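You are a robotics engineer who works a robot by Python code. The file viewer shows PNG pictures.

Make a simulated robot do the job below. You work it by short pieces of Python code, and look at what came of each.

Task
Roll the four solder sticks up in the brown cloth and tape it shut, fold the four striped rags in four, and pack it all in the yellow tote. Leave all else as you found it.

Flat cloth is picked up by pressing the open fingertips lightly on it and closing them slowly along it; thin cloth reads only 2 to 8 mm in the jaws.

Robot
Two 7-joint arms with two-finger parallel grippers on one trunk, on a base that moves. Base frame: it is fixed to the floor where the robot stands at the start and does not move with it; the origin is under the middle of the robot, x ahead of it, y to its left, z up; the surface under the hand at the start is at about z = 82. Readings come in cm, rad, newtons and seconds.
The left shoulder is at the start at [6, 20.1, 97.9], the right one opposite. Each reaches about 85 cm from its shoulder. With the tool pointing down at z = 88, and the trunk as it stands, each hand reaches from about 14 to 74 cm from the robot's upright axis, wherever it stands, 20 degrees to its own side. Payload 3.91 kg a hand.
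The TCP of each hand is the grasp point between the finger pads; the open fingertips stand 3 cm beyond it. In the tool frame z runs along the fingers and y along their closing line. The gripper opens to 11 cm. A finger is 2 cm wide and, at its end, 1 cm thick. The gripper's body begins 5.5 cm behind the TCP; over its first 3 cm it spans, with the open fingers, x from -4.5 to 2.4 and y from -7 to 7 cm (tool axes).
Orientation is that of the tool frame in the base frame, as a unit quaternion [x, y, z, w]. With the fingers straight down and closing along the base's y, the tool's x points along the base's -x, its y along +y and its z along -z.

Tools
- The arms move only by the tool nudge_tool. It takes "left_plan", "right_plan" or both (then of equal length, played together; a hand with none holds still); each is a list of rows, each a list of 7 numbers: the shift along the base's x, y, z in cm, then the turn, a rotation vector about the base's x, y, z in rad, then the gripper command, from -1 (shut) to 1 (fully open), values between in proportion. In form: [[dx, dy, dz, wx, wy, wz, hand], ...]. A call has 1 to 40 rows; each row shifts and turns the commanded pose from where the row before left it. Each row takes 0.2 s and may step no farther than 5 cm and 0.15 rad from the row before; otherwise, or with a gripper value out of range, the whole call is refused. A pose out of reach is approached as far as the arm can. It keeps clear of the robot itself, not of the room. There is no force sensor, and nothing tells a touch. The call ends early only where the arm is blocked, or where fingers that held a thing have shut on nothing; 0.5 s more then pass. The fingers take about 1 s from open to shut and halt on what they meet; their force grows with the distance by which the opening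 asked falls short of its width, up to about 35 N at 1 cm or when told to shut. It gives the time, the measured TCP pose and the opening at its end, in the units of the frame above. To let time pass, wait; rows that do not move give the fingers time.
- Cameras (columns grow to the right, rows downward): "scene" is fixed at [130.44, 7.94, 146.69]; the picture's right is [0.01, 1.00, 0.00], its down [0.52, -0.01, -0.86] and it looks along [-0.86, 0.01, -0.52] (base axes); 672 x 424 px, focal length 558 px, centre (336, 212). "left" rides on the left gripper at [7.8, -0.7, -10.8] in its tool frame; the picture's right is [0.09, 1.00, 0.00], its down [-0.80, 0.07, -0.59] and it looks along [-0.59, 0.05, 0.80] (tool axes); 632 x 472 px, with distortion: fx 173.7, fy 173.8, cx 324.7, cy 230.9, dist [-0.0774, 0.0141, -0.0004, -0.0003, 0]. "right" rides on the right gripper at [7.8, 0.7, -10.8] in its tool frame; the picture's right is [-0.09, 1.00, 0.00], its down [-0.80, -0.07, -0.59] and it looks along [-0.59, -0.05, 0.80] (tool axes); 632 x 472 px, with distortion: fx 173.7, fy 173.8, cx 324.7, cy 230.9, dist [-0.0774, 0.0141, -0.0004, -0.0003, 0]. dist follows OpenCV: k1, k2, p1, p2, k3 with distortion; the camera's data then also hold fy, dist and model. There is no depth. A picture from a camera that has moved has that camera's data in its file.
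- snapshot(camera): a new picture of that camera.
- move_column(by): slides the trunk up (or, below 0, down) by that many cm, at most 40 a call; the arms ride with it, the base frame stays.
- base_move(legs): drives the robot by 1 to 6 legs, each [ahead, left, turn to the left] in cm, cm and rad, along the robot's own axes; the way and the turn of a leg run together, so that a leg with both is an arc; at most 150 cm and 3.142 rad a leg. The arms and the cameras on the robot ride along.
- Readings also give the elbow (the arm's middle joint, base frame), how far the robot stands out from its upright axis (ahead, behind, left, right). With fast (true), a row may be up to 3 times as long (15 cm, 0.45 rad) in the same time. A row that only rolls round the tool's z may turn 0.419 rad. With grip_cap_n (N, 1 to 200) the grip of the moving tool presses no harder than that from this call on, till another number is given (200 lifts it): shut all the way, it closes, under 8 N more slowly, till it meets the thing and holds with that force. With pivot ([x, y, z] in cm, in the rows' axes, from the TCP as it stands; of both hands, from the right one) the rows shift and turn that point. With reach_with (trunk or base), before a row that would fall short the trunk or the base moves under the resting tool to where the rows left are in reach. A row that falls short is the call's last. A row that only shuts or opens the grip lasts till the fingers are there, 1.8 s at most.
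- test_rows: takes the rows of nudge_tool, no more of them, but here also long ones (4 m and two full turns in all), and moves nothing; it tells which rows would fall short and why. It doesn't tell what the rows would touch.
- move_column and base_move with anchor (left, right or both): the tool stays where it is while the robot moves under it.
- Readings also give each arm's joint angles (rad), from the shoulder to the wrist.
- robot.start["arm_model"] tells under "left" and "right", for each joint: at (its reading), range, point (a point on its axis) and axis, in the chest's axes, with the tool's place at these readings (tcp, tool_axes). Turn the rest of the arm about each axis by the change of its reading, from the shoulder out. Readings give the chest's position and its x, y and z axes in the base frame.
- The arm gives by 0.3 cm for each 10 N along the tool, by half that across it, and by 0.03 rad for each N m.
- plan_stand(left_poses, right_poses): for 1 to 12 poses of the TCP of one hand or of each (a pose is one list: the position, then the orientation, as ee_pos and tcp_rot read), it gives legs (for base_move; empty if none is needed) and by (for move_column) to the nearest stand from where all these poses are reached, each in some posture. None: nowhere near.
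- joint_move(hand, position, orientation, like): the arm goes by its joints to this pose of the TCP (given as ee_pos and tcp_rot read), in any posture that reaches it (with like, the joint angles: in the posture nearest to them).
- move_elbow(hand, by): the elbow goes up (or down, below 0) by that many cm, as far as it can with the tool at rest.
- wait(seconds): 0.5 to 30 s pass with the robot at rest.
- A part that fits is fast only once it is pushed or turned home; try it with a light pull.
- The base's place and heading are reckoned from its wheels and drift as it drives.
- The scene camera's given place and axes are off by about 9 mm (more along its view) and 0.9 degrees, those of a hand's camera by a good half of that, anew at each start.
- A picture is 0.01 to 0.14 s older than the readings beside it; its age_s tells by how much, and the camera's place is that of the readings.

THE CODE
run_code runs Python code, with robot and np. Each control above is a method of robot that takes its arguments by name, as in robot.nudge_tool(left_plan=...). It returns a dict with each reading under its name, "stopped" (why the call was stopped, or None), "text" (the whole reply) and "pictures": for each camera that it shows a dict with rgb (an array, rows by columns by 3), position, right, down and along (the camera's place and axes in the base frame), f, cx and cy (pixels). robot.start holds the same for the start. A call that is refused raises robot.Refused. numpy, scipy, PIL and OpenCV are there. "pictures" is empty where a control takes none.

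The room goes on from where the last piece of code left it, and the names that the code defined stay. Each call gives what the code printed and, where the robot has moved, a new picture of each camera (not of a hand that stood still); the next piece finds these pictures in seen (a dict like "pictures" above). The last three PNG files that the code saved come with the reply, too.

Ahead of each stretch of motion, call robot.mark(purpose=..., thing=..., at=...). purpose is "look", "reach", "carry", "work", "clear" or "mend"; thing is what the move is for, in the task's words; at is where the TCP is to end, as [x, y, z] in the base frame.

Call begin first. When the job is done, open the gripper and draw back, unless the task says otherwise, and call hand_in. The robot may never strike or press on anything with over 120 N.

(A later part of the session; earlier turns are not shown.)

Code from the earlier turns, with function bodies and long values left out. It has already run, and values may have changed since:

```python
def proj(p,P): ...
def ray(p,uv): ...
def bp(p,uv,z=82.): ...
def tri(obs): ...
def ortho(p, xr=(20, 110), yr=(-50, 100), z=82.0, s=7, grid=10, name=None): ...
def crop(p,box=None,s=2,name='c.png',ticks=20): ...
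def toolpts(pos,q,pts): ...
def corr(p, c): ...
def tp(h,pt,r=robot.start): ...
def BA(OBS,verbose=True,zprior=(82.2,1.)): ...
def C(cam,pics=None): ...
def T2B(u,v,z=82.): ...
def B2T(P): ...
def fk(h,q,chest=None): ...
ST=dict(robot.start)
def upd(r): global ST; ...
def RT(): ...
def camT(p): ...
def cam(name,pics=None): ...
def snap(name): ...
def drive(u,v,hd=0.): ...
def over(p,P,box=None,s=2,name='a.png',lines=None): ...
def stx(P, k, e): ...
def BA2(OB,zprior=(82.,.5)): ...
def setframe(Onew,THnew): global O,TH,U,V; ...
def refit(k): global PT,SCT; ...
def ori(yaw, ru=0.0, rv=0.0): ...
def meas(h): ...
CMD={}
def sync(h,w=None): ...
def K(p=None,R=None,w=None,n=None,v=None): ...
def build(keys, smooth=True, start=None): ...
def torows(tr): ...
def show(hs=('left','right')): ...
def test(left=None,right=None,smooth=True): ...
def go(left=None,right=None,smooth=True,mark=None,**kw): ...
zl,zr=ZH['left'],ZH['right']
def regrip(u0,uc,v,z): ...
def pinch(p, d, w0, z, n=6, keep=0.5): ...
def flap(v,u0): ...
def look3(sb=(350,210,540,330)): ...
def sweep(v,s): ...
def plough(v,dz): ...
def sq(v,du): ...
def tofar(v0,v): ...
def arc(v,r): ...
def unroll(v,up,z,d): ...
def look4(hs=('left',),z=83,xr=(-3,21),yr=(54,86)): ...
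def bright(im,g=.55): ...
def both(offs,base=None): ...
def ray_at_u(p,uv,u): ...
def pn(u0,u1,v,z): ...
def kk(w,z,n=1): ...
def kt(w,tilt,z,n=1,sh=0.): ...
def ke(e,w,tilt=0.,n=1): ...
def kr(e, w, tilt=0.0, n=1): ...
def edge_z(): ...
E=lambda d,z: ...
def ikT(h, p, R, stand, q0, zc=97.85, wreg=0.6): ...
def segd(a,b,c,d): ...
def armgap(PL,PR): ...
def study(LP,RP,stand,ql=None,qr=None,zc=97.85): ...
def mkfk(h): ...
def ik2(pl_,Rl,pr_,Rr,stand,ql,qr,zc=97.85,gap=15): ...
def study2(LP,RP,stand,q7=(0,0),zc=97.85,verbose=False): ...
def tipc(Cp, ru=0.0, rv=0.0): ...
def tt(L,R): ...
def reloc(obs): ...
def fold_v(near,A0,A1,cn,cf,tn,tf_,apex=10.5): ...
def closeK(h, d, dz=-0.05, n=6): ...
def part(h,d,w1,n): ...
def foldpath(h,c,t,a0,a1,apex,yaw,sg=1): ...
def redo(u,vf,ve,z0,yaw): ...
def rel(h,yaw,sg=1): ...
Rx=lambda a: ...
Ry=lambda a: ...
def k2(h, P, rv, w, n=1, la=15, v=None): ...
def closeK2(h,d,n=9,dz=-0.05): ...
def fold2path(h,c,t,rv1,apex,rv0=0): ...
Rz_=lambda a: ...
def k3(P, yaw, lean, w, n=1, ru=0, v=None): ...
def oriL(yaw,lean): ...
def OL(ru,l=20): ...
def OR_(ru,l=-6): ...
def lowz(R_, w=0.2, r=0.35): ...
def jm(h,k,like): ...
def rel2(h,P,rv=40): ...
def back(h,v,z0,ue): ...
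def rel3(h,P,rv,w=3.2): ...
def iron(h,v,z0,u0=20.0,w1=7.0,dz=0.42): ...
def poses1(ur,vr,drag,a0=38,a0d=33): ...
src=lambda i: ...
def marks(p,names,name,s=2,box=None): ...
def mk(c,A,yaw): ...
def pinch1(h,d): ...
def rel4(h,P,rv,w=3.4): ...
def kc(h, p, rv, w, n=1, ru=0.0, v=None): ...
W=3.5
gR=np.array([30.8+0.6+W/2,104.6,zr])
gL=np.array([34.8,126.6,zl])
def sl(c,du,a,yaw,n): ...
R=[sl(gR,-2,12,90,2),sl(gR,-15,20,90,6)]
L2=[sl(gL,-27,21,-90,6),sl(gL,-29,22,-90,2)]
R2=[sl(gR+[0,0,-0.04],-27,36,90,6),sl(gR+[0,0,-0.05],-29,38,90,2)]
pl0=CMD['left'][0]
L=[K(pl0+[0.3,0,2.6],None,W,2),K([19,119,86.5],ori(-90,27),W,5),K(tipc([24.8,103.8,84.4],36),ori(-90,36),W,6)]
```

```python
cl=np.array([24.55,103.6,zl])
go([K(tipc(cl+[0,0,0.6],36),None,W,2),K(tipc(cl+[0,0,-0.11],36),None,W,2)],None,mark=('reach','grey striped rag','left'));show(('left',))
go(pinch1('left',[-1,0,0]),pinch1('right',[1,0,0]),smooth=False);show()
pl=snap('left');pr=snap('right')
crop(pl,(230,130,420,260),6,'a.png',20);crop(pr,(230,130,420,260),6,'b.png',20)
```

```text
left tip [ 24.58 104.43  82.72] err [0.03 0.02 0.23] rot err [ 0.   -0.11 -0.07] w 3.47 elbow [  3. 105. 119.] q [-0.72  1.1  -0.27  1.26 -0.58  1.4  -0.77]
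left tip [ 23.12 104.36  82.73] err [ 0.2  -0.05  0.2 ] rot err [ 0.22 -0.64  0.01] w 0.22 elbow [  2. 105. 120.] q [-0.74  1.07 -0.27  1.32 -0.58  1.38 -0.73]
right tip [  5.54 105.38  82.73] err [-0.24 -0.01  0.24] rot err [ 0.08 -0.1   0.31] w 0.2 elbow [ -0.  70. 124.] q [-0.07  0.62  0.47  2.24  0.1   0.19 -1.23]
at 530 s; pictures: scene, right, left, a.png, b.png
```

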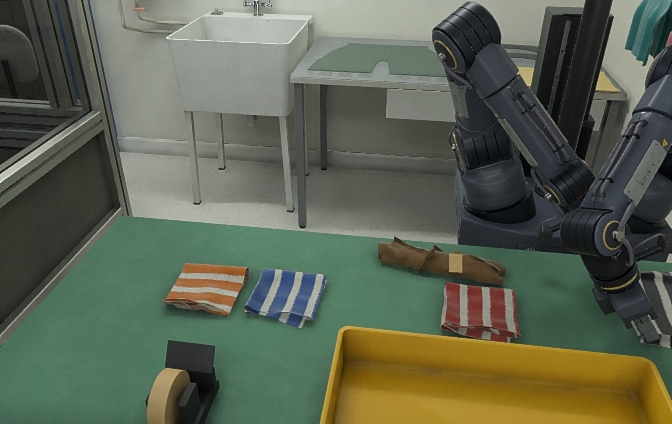

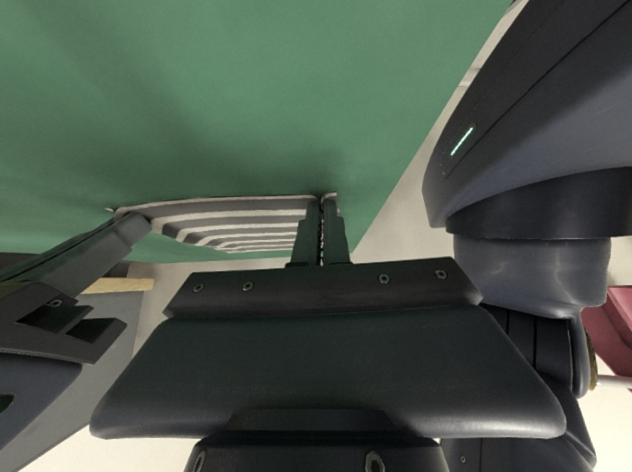

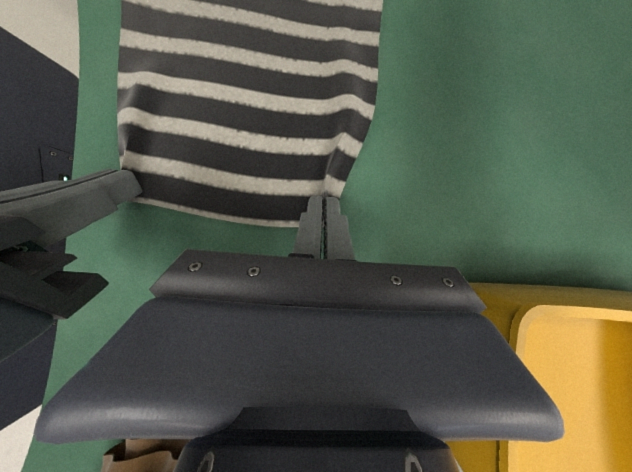

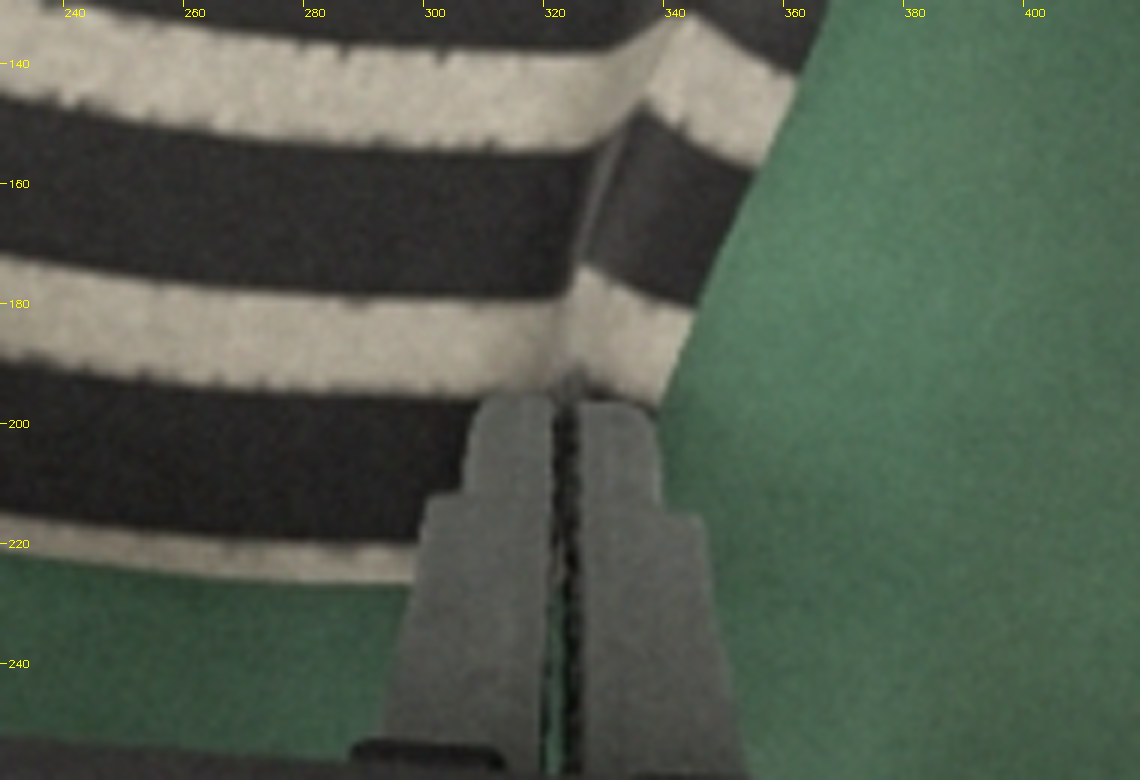

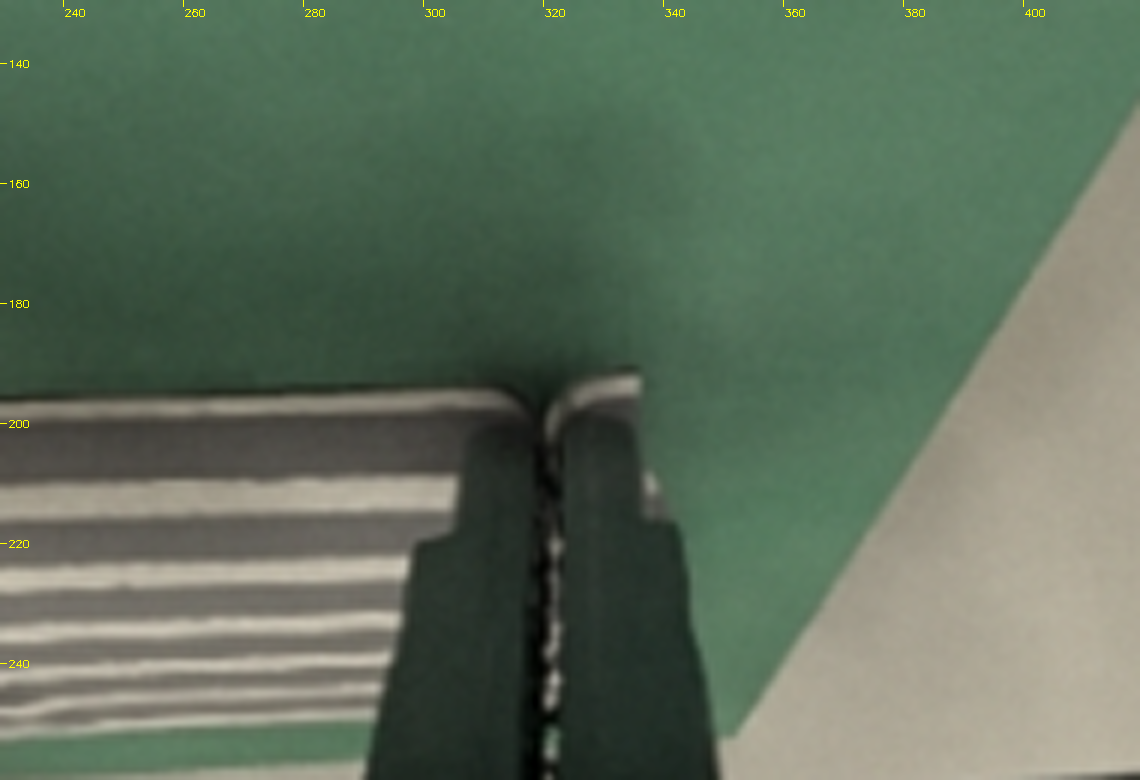

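```python
ul,ur=22.92,5.78;D=16.6;vl,vr=103.6,104.6
L=[K(tipc([ul,vl-0.35,zl+0.6],36),ori(-90,36),0,2),K(tipc([ul,vl-D,zl+0.9],33),ori(-90,33),0,8)]
R=[K(tipc([ur,vr-0.35,zr+0.6],38),ori(90,38),0,2),K(tipc([ur,vr-D,zr+0.9],33),ori(90,33),0,8)]
L2=foldpath('left',[ul,vl-D,zl],[ul+0.7,127.7-D-0.4-3.9,zl+2.25],33,-50,9.7,-90)
R2=foldpath('right',[ur,vr-D,zr],[ur+0.7,128.5-D-0.4-3.9,zr+2.25],33,-50,9.7,90)
L2[0]['p'][2]+=0.4;R2[0]['p'][2]+=0.4
if test(L+L2,R+R2):
    go(L,R,mark=('carry','grey striped rag'))
    go(L2[:3],R2[:3],mark=('work','grey striped rag'));show();print(ST['stands out'])
    pl=snap('left');pr=snap('right');ps=snap('scene')
    ortho(pl,(-2,34),(88,120),81.95,26,2,'a.png');ortho(pr,(-2,34),(88,120),81.95,26,2,'c.png');crop(ps,(440,170,672,380),5,'b.png',20)
```

```text
25 rows: every row is in reach
left tip [23.37 98.34 91.37] err [ 0.08  0.09 -0.03] rot err [ 0.13 -0.32  0.39] w 0.2 elbow [ -1. 122. 126.] q [-0.35  0.64  0.07  1.5  -0.09  1.01 -1.11]
right tip [ 6.06 99.09 91.36] err [-0.09 -0.05  0.01] rot err [-0.12 -0.3   0.14] w 0.2 elbow [ -4.  80. 128.] q [-0.62  0.63  0.36  1.78 -0.57  1.42 -0.3 ]
[55.0, 29.0, 30.0, 30.0]
at 536 s; pictures: scene, right, left, a.png, c.png, b.png
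```

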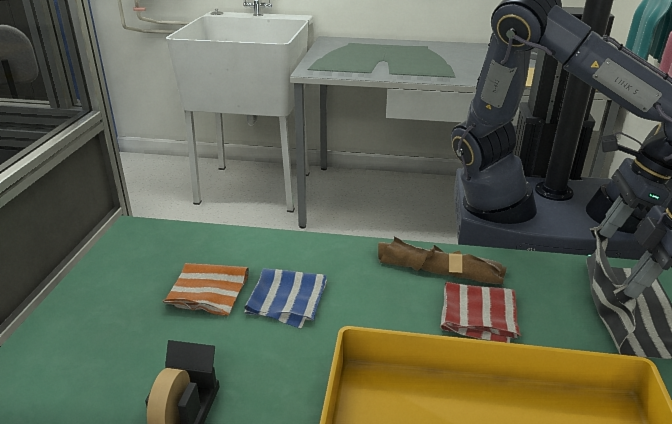

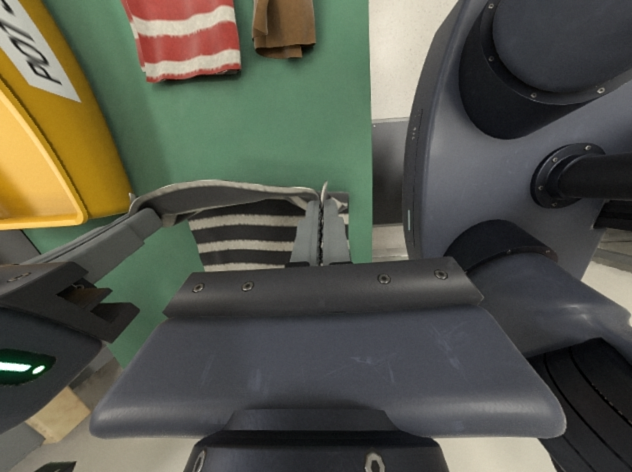

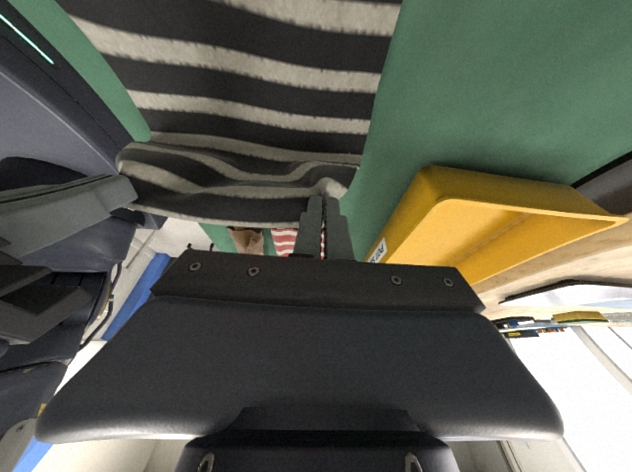

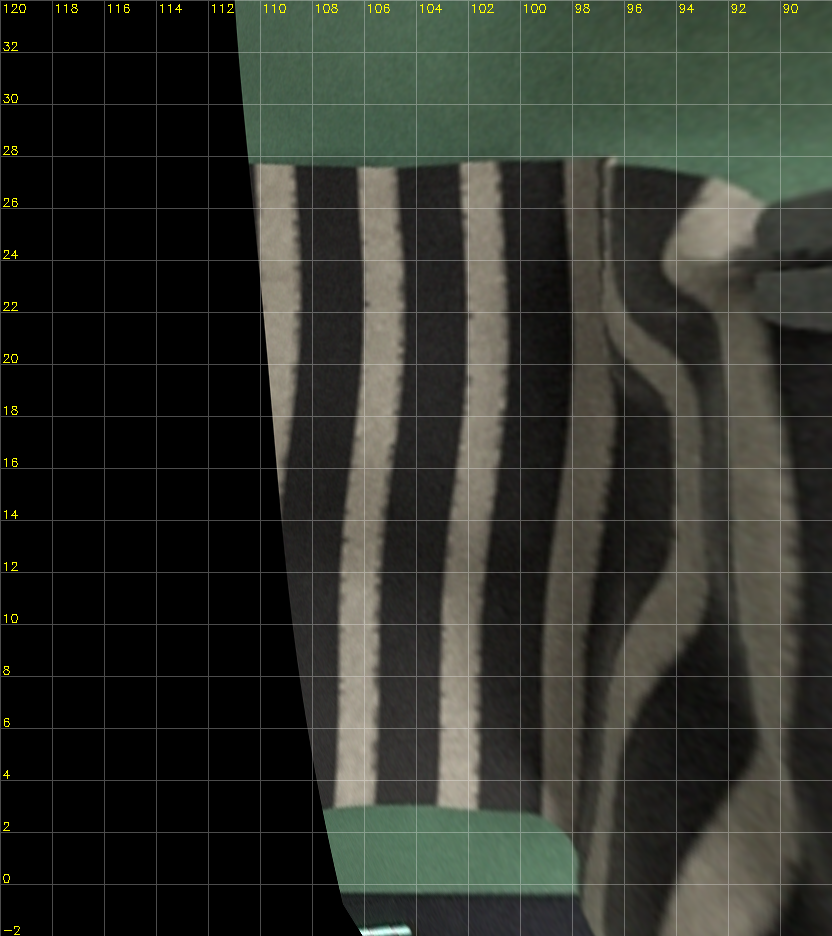

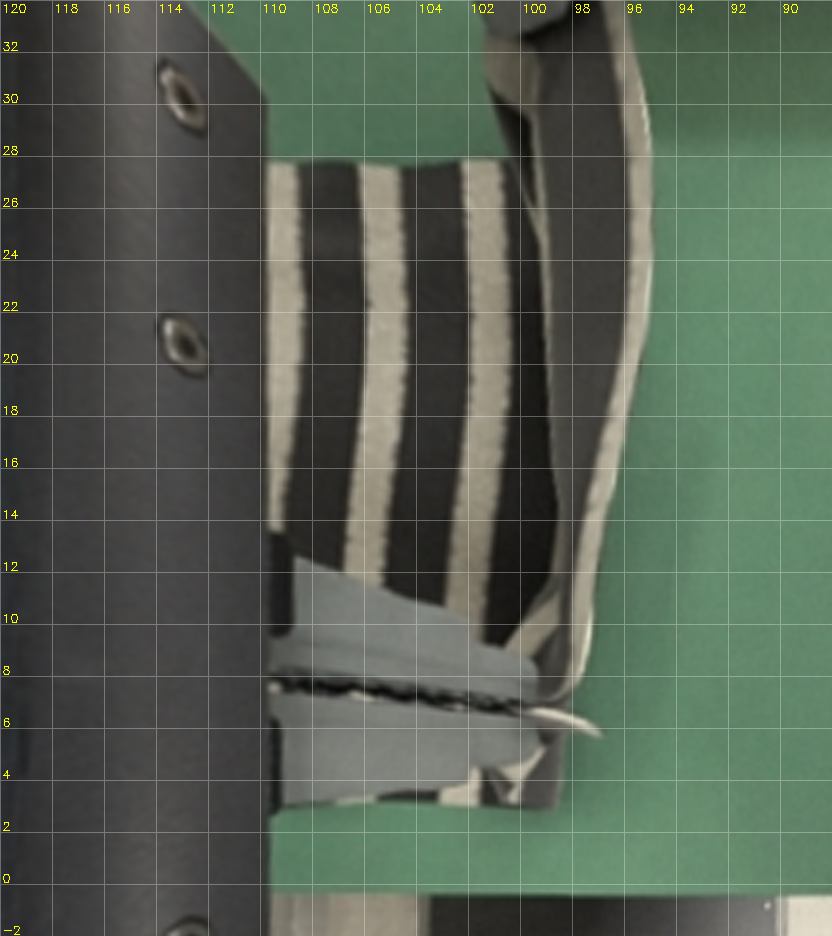

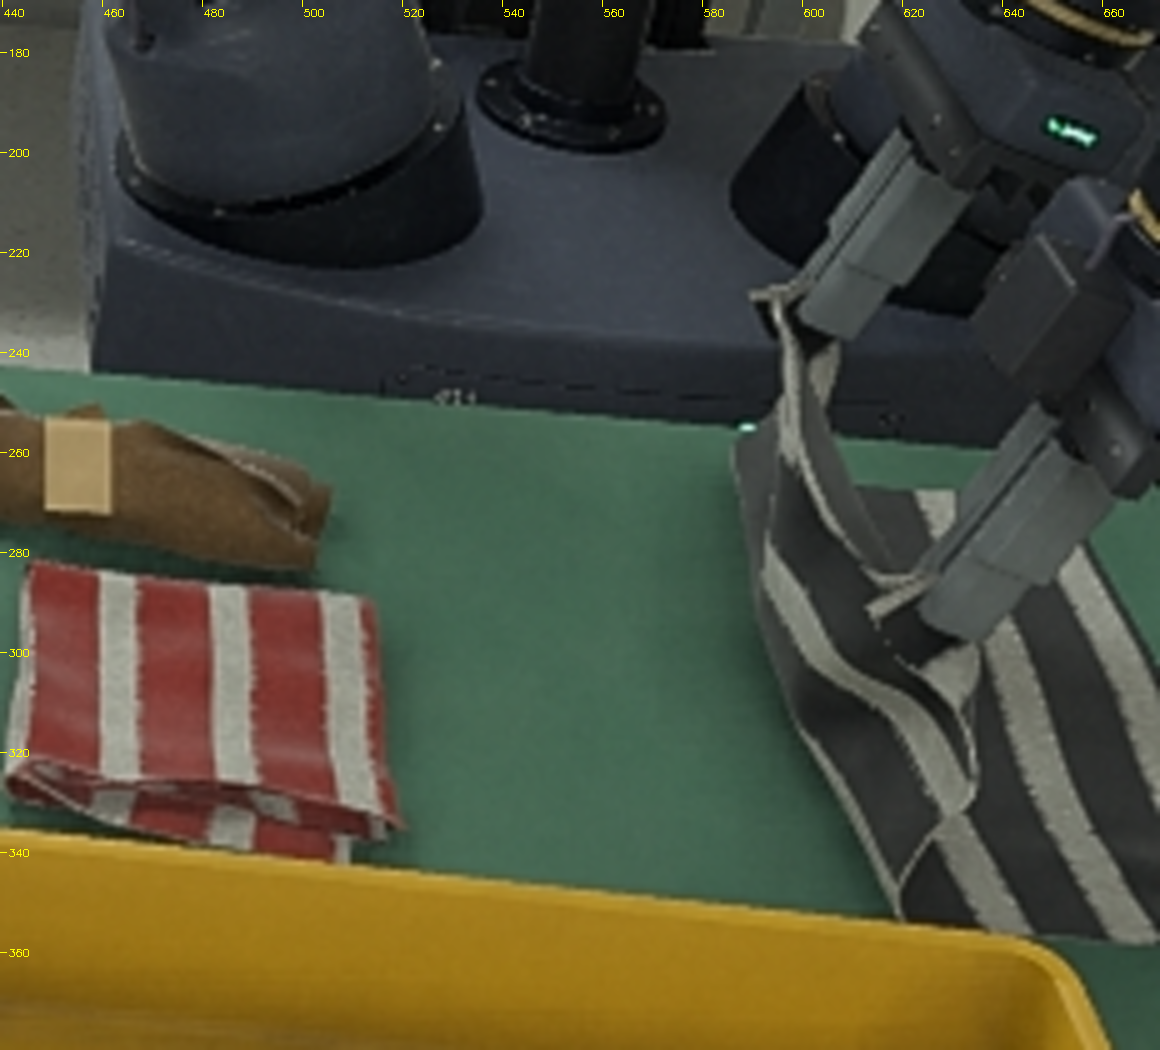

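```python
L2=foldpath('left',[ul,vl-D,zl],[23.8,106.85,zl+2.25],33,-50,9.7,-90)
R2=foldpath('right',[ur,vr-D,zr],[6.55,108.05,zr+2.25],33,-50,9.7,90)
L2[4]['n']=4
if test(L2[3:],R2[3:]):
    go(L2[3:4],R2[3:4],mark=('work','grey striped rag'));print(ST['stands out'])
    if ST['stands out'][2]<=41:
        go(L2[4:],R2[4:],mark=('work','grey striped rag'));print(ST['stands out'])
    show()
    pl=snap('left');pr=snap('right');ps=snap('scene')
    crop(pr,(130,60,430,280),4,'c.png',20)
```

```text
7 rows: every row is in reach
[55.0, 29.0, 39.0, 30.0]
[55.0, 29.0, 44.0, 30.0]
left tip [ 23.86 107.57  83.5 ] err [ 0.06  0.08 -0.01] rot err [-0.09  0.14  0.04] w 0.2 elbow [  1. 135. 118.] q [ 0.38  0.74  0.35  1.66  0.37  0.87 -1.94]
right tip [  6.46 108.72  83.49] err [-0.09  0.03  0.04] rot err [0.1  0.04 0.18] w 0.2 elbow [ -0. 101. 115.] q [-0.93  1.32  0.21  1.15 -0.65  1.89 -0.22]
at 539 s; pictures: scene, right, left, c.png
```

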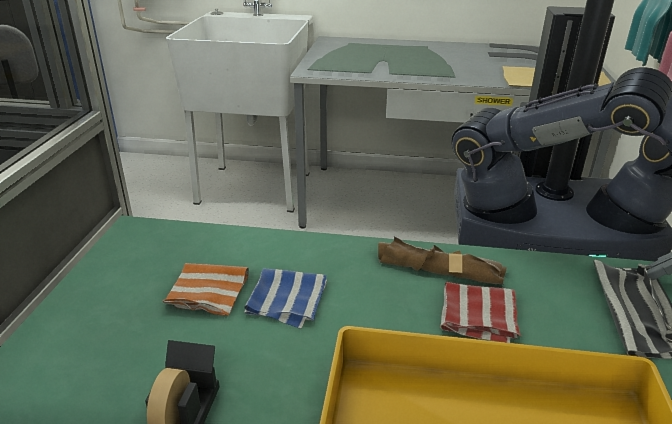

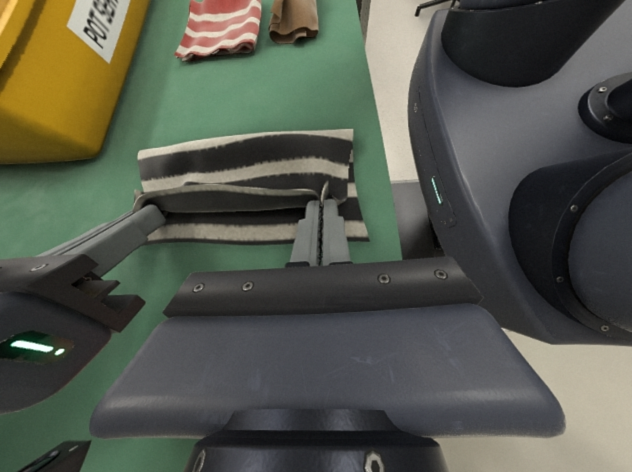

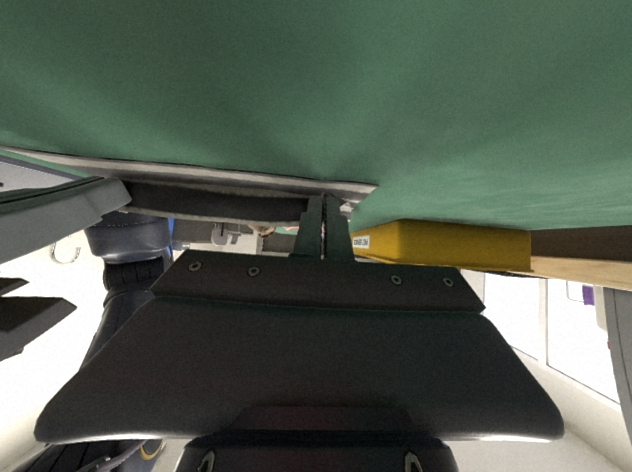

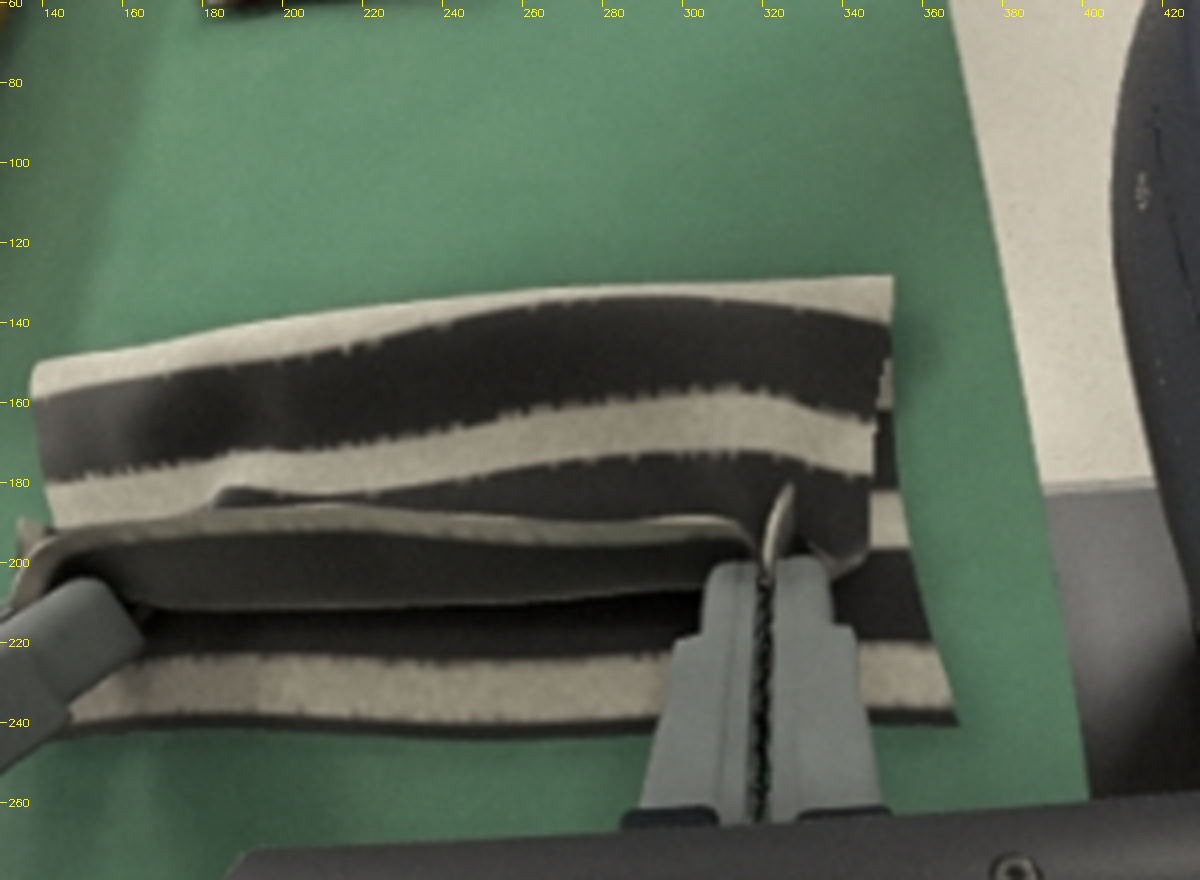

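```python
L=rel('left',-90);R=rel('right',90)
if test(L,R):
    go(L,R,mark=('clear','grey striped rag'));print(ST['stands out'])
show()
pl=snap('left');pr=snap('right');ps=snap('scene')
ortho(pl,(-2,34),(92,120),82.1,26,2,'a.png');crop(ps,(520,200,672,380),6,'b.png',20);ortho(pr,(-2,32),(94,116),82.1,34,1,'c.png')
```

```text
9 rows: every row is in reach
[55.0, 29.0, 38.0, 30.0]
left tip [ 23.79 113.54  88.51] err [-0.01  0.05  0.01] rot err [-0.08  0.11  0.22] w 3.4 elbow [ -3. 129. 125.] q [ 0.03  0.52  0.11  1.6  -0.06  1.02 -1.48]
right tip [  6.42 114.72  88.51] err [-0.13  0.03  0.07] rot err [-0.06 -0.21  0.28] w 3.47 elbow [ -1.  94. 121.] q [-0.86  1.06  0.35  1.25 -0.58  1.57 -0.22]
at 542 s; pictures: scene, right, left, a.png, b.png, c.png
```

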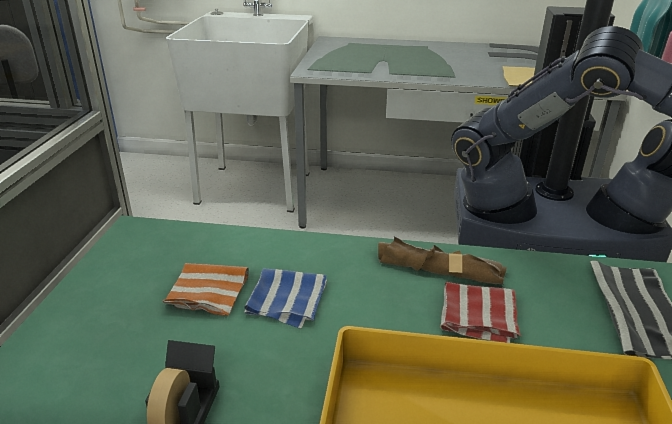

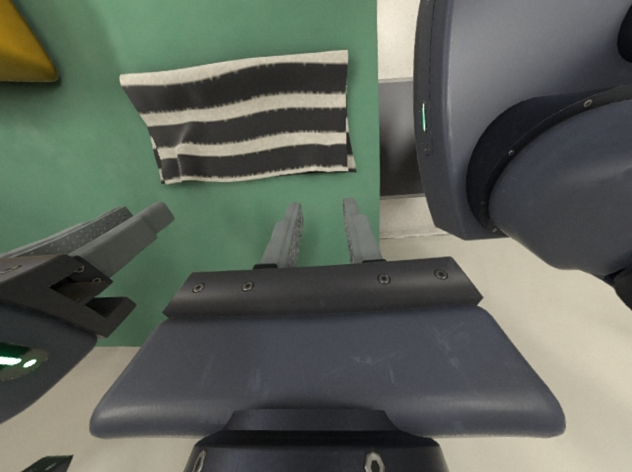

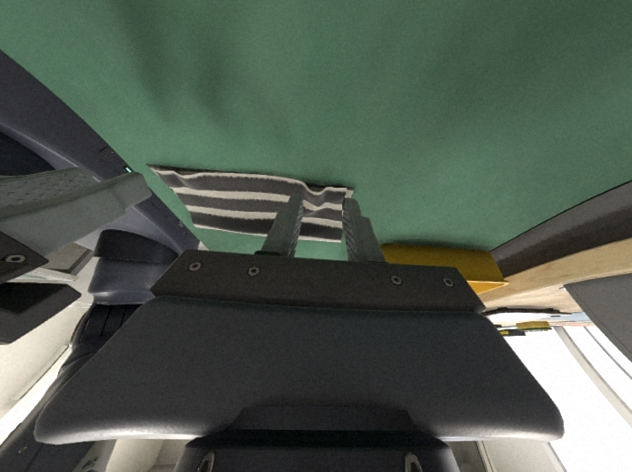

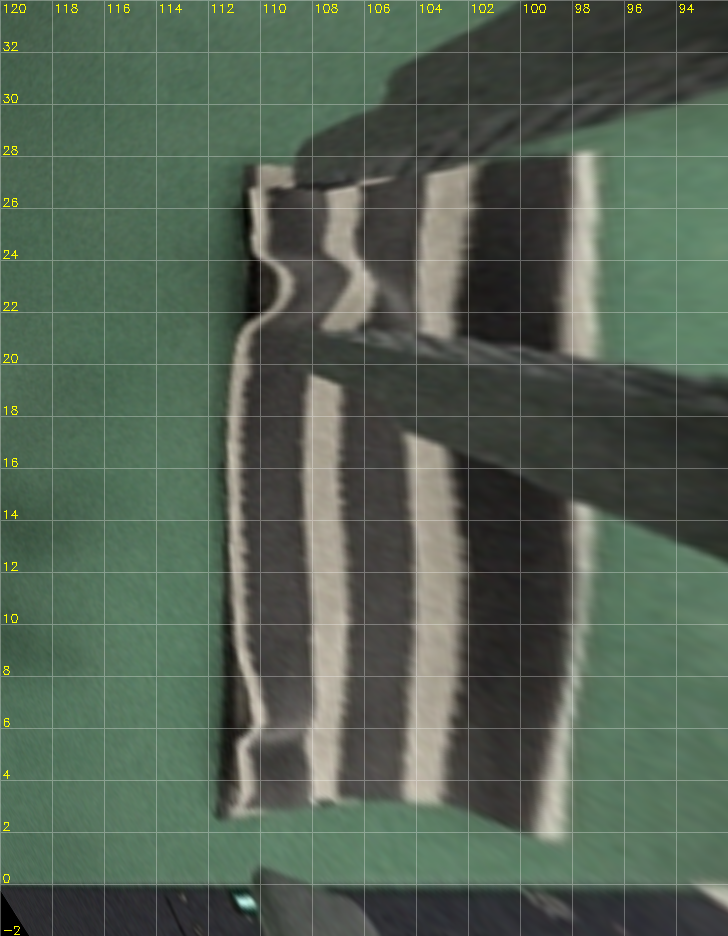

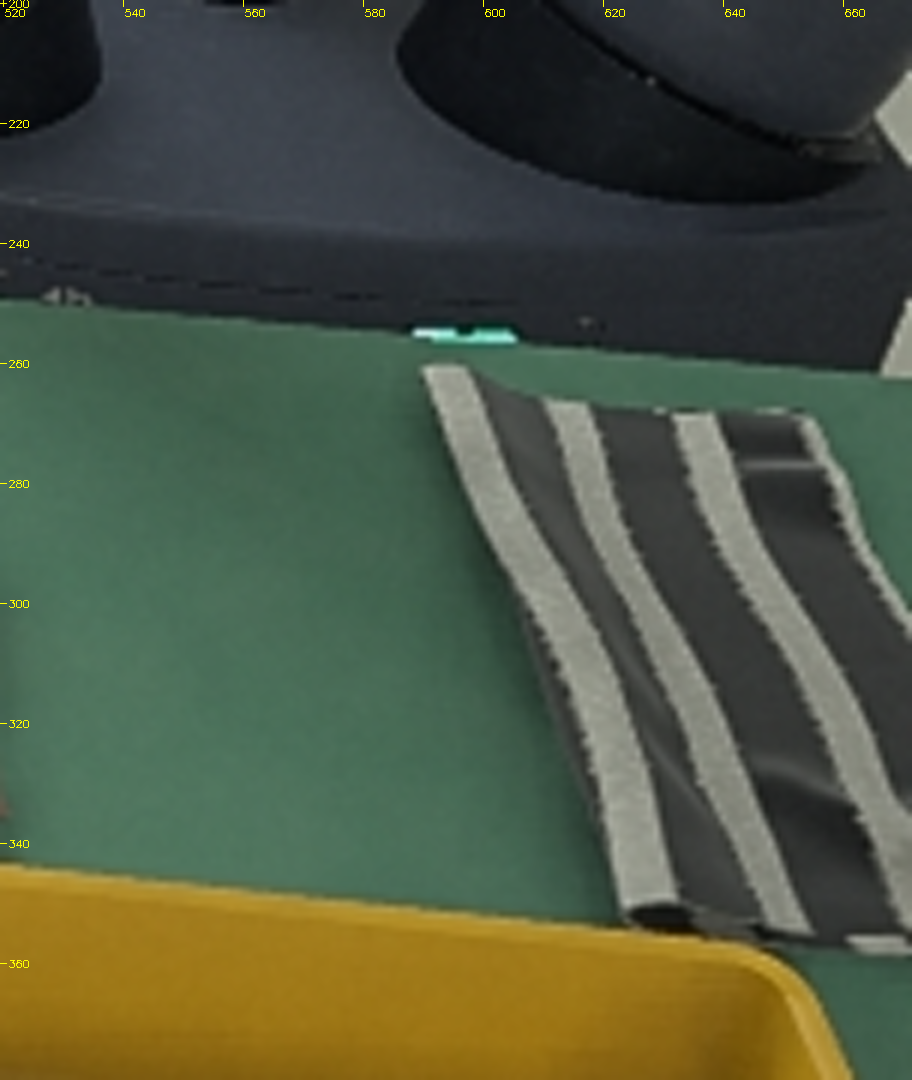

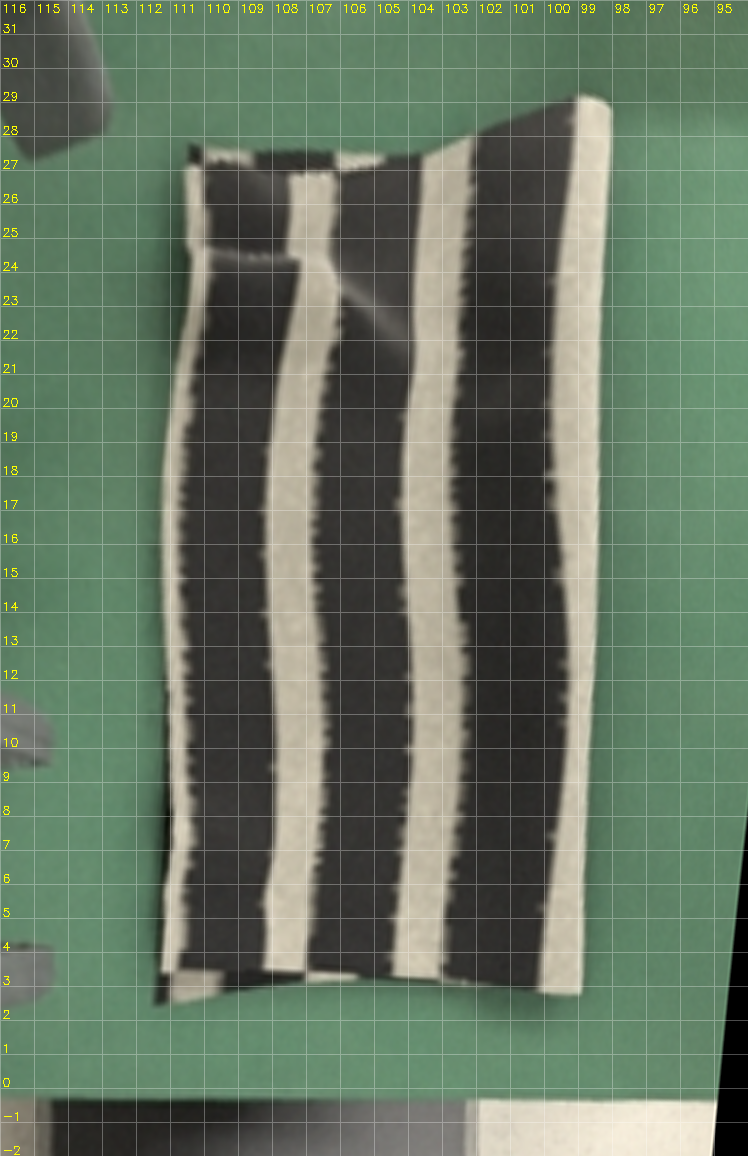

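```python
W=4.3
pL=np.array([2.4+W/2,110.0,zl]);pR=np.array([2.6+W/2,100.35,zr])
L=[K([19,112.9,88],ori(-90,-18),3.9,4),k2('left',pL+[0.2,0.1,2.4],-3.2,W,5),k2('left',pL+[0,0,-0.03],-3.2,W,4)]
R=[K([5.5,103.5,87.5],ori(90,8),3.9,4),k2('right',pR+[0,0,2.4],-3.2,W,5),k2('right',pR+[0,0,-0.03],-3.2,W,4)]
if test(L,R):
    go(L,R,mark=('reach','grey striped rag'));show()
    pl=snap('left');pr=snap('right')
    crop(pl,(230,130,420,260),6,'a.png',20);crop(pr,(230,130,420,260),6,'b.png',20)
```

```text
13 rows: every row is in reach
left tip [  4.57 109.04  82.39] err [0.03 0.01 0.15] rot err [0.13 0.27 0.02] w 4.3 elbow [-11. 129. 129.] q [-0.17  0.26  0.1   2.37 -0.26  0.5  -1.1 ]
right tip [  4.62 101.31  82.38] err [-0.11 -0.01  0.19] rot err [-0.02 -0.1   0.02] w 4.18 elbow [ -3.  74. 127.] q [-0.34  0.54  0.38  2.21 -0.62  0.52 -0.35]
at 545 s; pictures: scene, right, left, a.png, b.png
```

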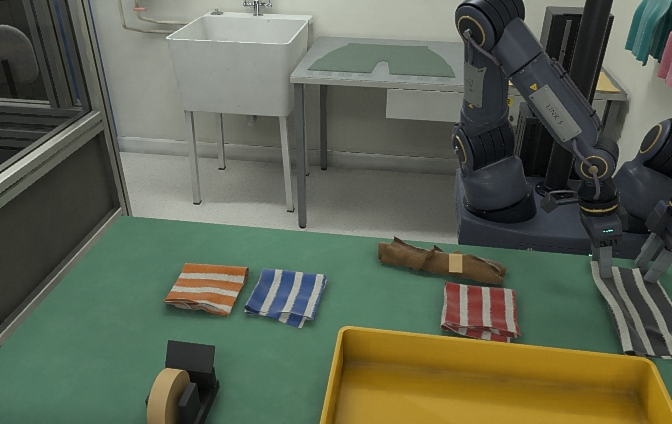

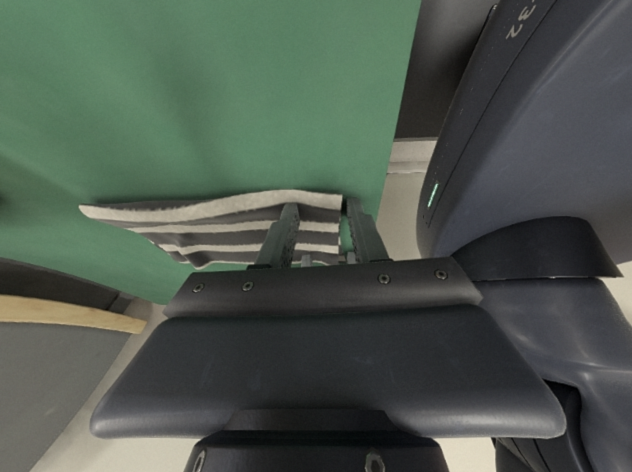

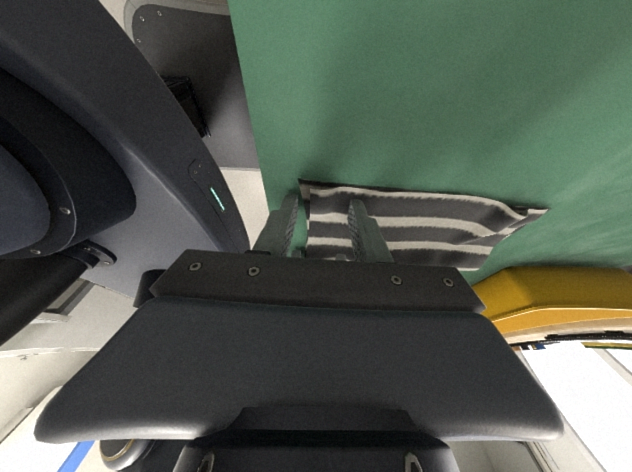

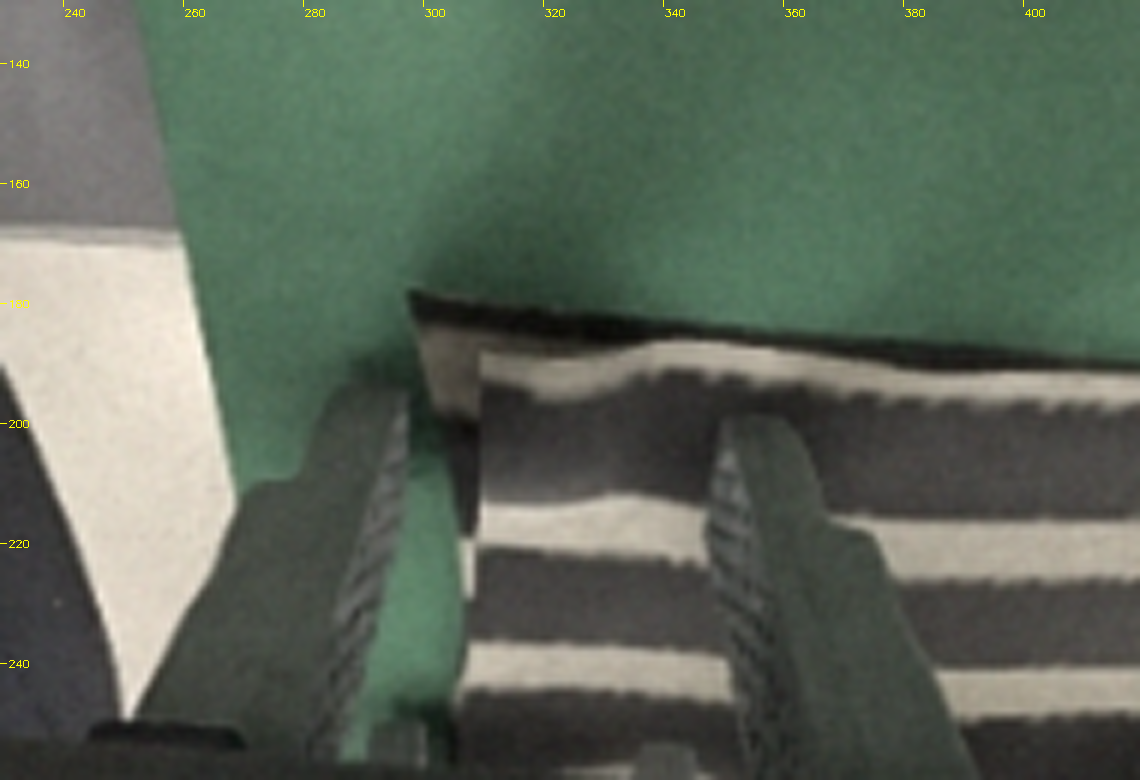

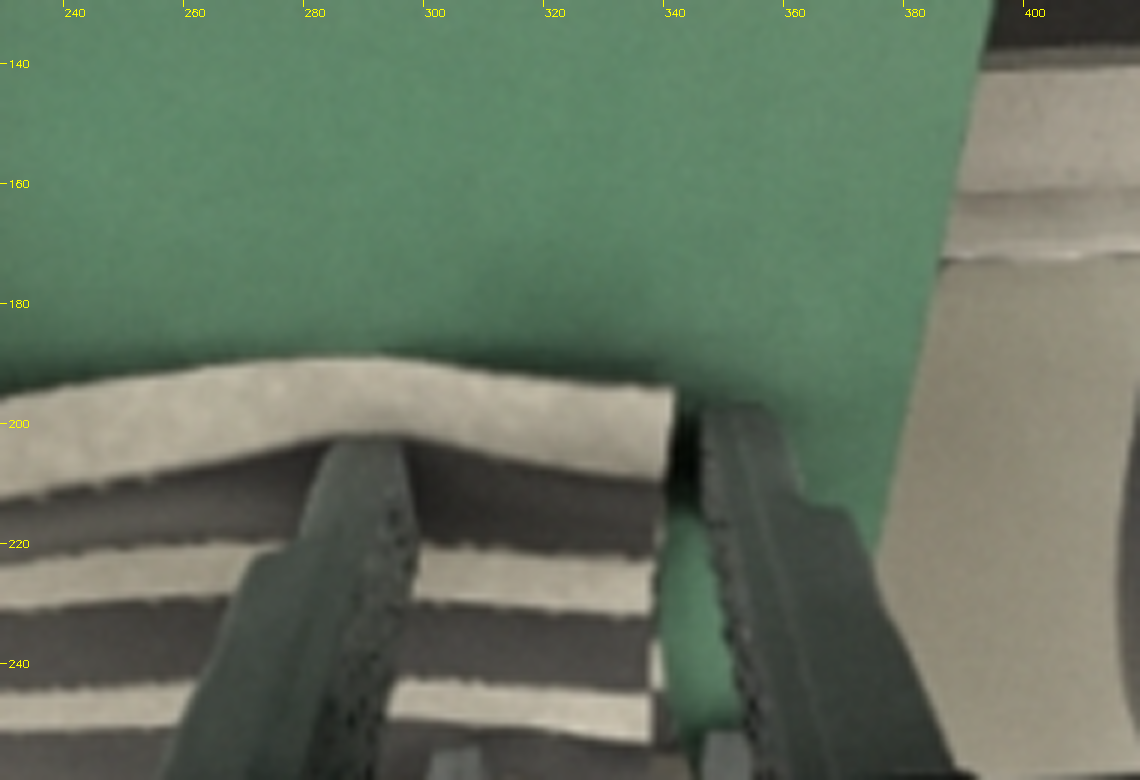

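```python
go(closeK2('left',[1,0,0],10,-0.02),closeK2('right',[1,0,0],10,-0.02),smooth=False,mark=('reach','grey striped rag'));show()
pl=snap('left');pr=snap('right')
crop(pl,(250,150,410,250),7,'a.png',20);crop(pr,(240,150,400,250),7,'b.png',20)
```

```text
left tip [  6.11 109.06  82.45] err [-0.38  0.03  0.17] rot err [-0.03  0.26  0.02] w 0.94 elbow [-10. 129. 129.] q [-0.15  0.29  0.1   2.32 -0.26  0.52 -1.12]
right tip [  6.37 101.39  82.38] err [-0.32  0.07  0.16] rot err [-0.04  0.03  0.28] w 0.79 elbow [ -2.  74. 126.] q [-0.31  0.57  0.39  2.15 -0.62  0.55 -0.41]
at 548 s; pictures: scene, right, left, a.png, b.png
```

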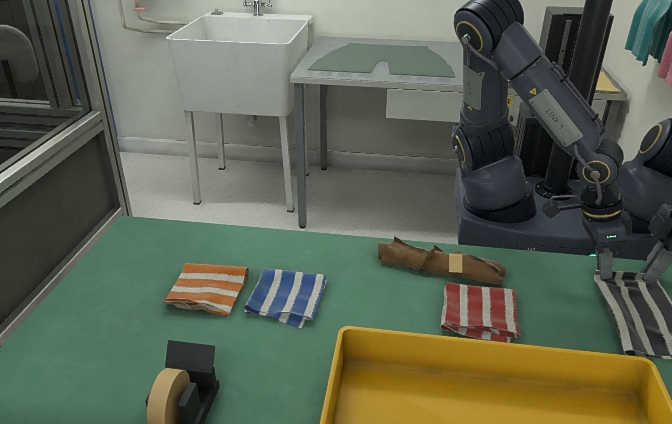

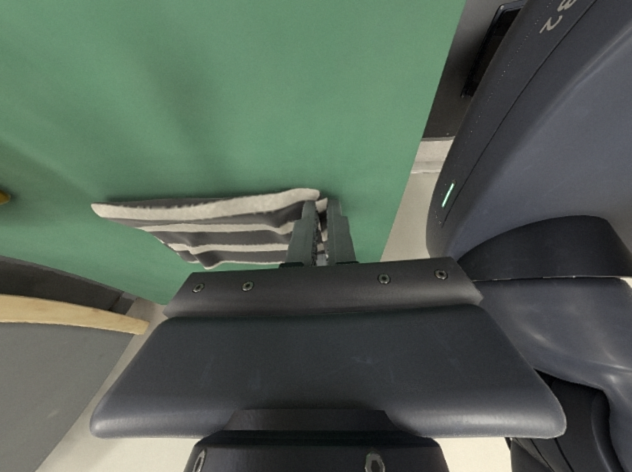

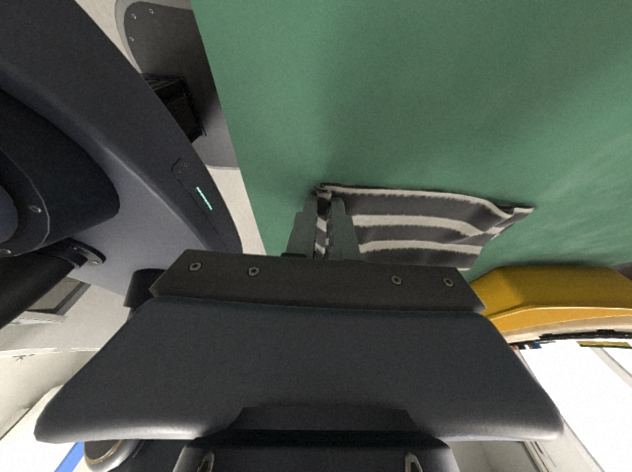

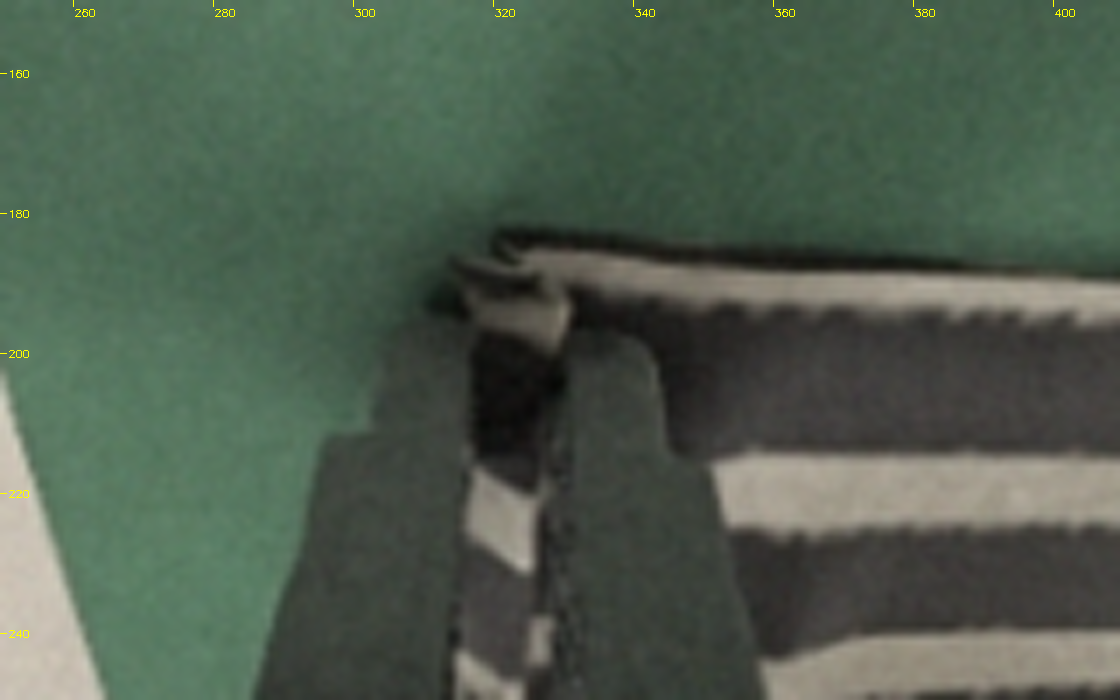

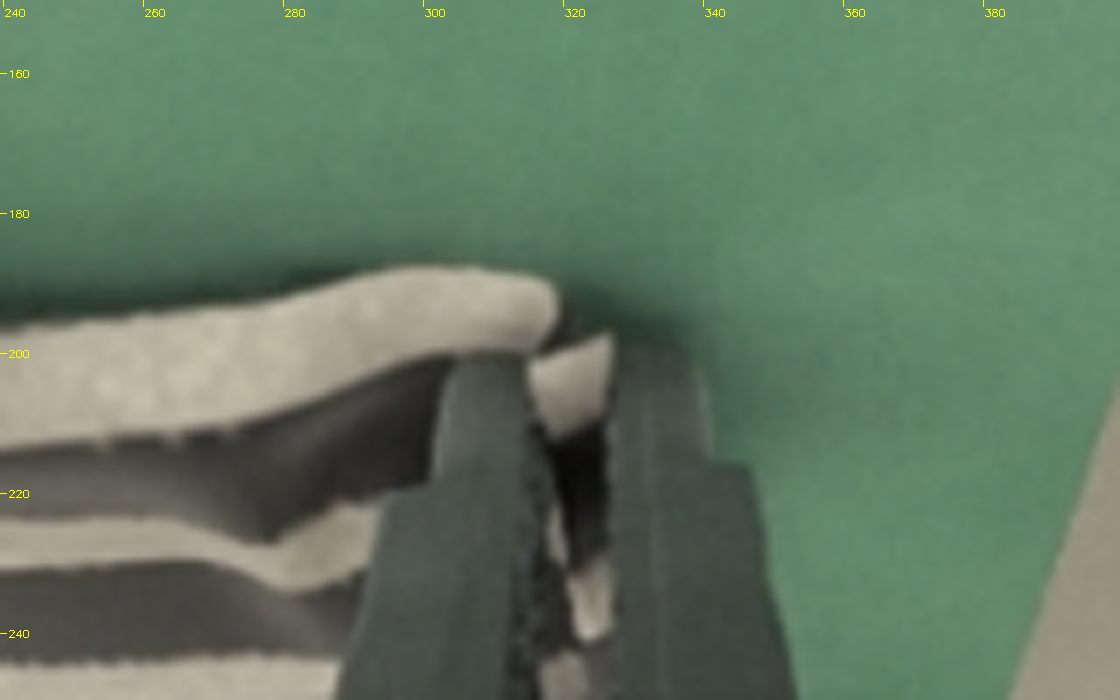

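```python
tL=[23.25,108.95,zl+1.45];tR=[23.3,99.3,zr+1.55]
L=fold2path('left',[6.5,110.0,zl],tL,33,7.8,-3)
R=fold2path('right',[6.7,100.35,zr],tR,33,7.7,-3)
L2=rel4('left',tL,33);R2=rel4('right',tR,33)
if test(L+L2,R+R2):
    go(L,R,mark=('work','grey striped rag'));show();print(ST['stands out'])
    pl=snap('left');pr=snap('right');ps=snap('scene')
    crop(pl,(220,120,420,270),6,'a.png',20);crop(pr,(220,120,420,270),6,'b.png',20)
```

```text
24 rows: every row is in reach
left tip [ 23.44 108.1   83.63] err [ 0.05  0.12 -0.05] rot err [-0.03 -0.22 -0.11] w 0.9 elbow [  9. 124. 116.] q [-0.05  1.    0.12  1.08 -0.06  1.61 -1.24]
right tip [ 23.4  100.38  83.72] err [-0.04  0.12 -0.  ] rot err [-0.12 -0.14  0.27] w 0.38 elbow [ 11.  76. 111.] q [-0.08  1.17  0.48  0.96 -0.27  1.62 -0.92]
[68.0, 29.0, 32.0, 30.0]
at 552 s; pictures: scene, right, left, a.png, b.png
```

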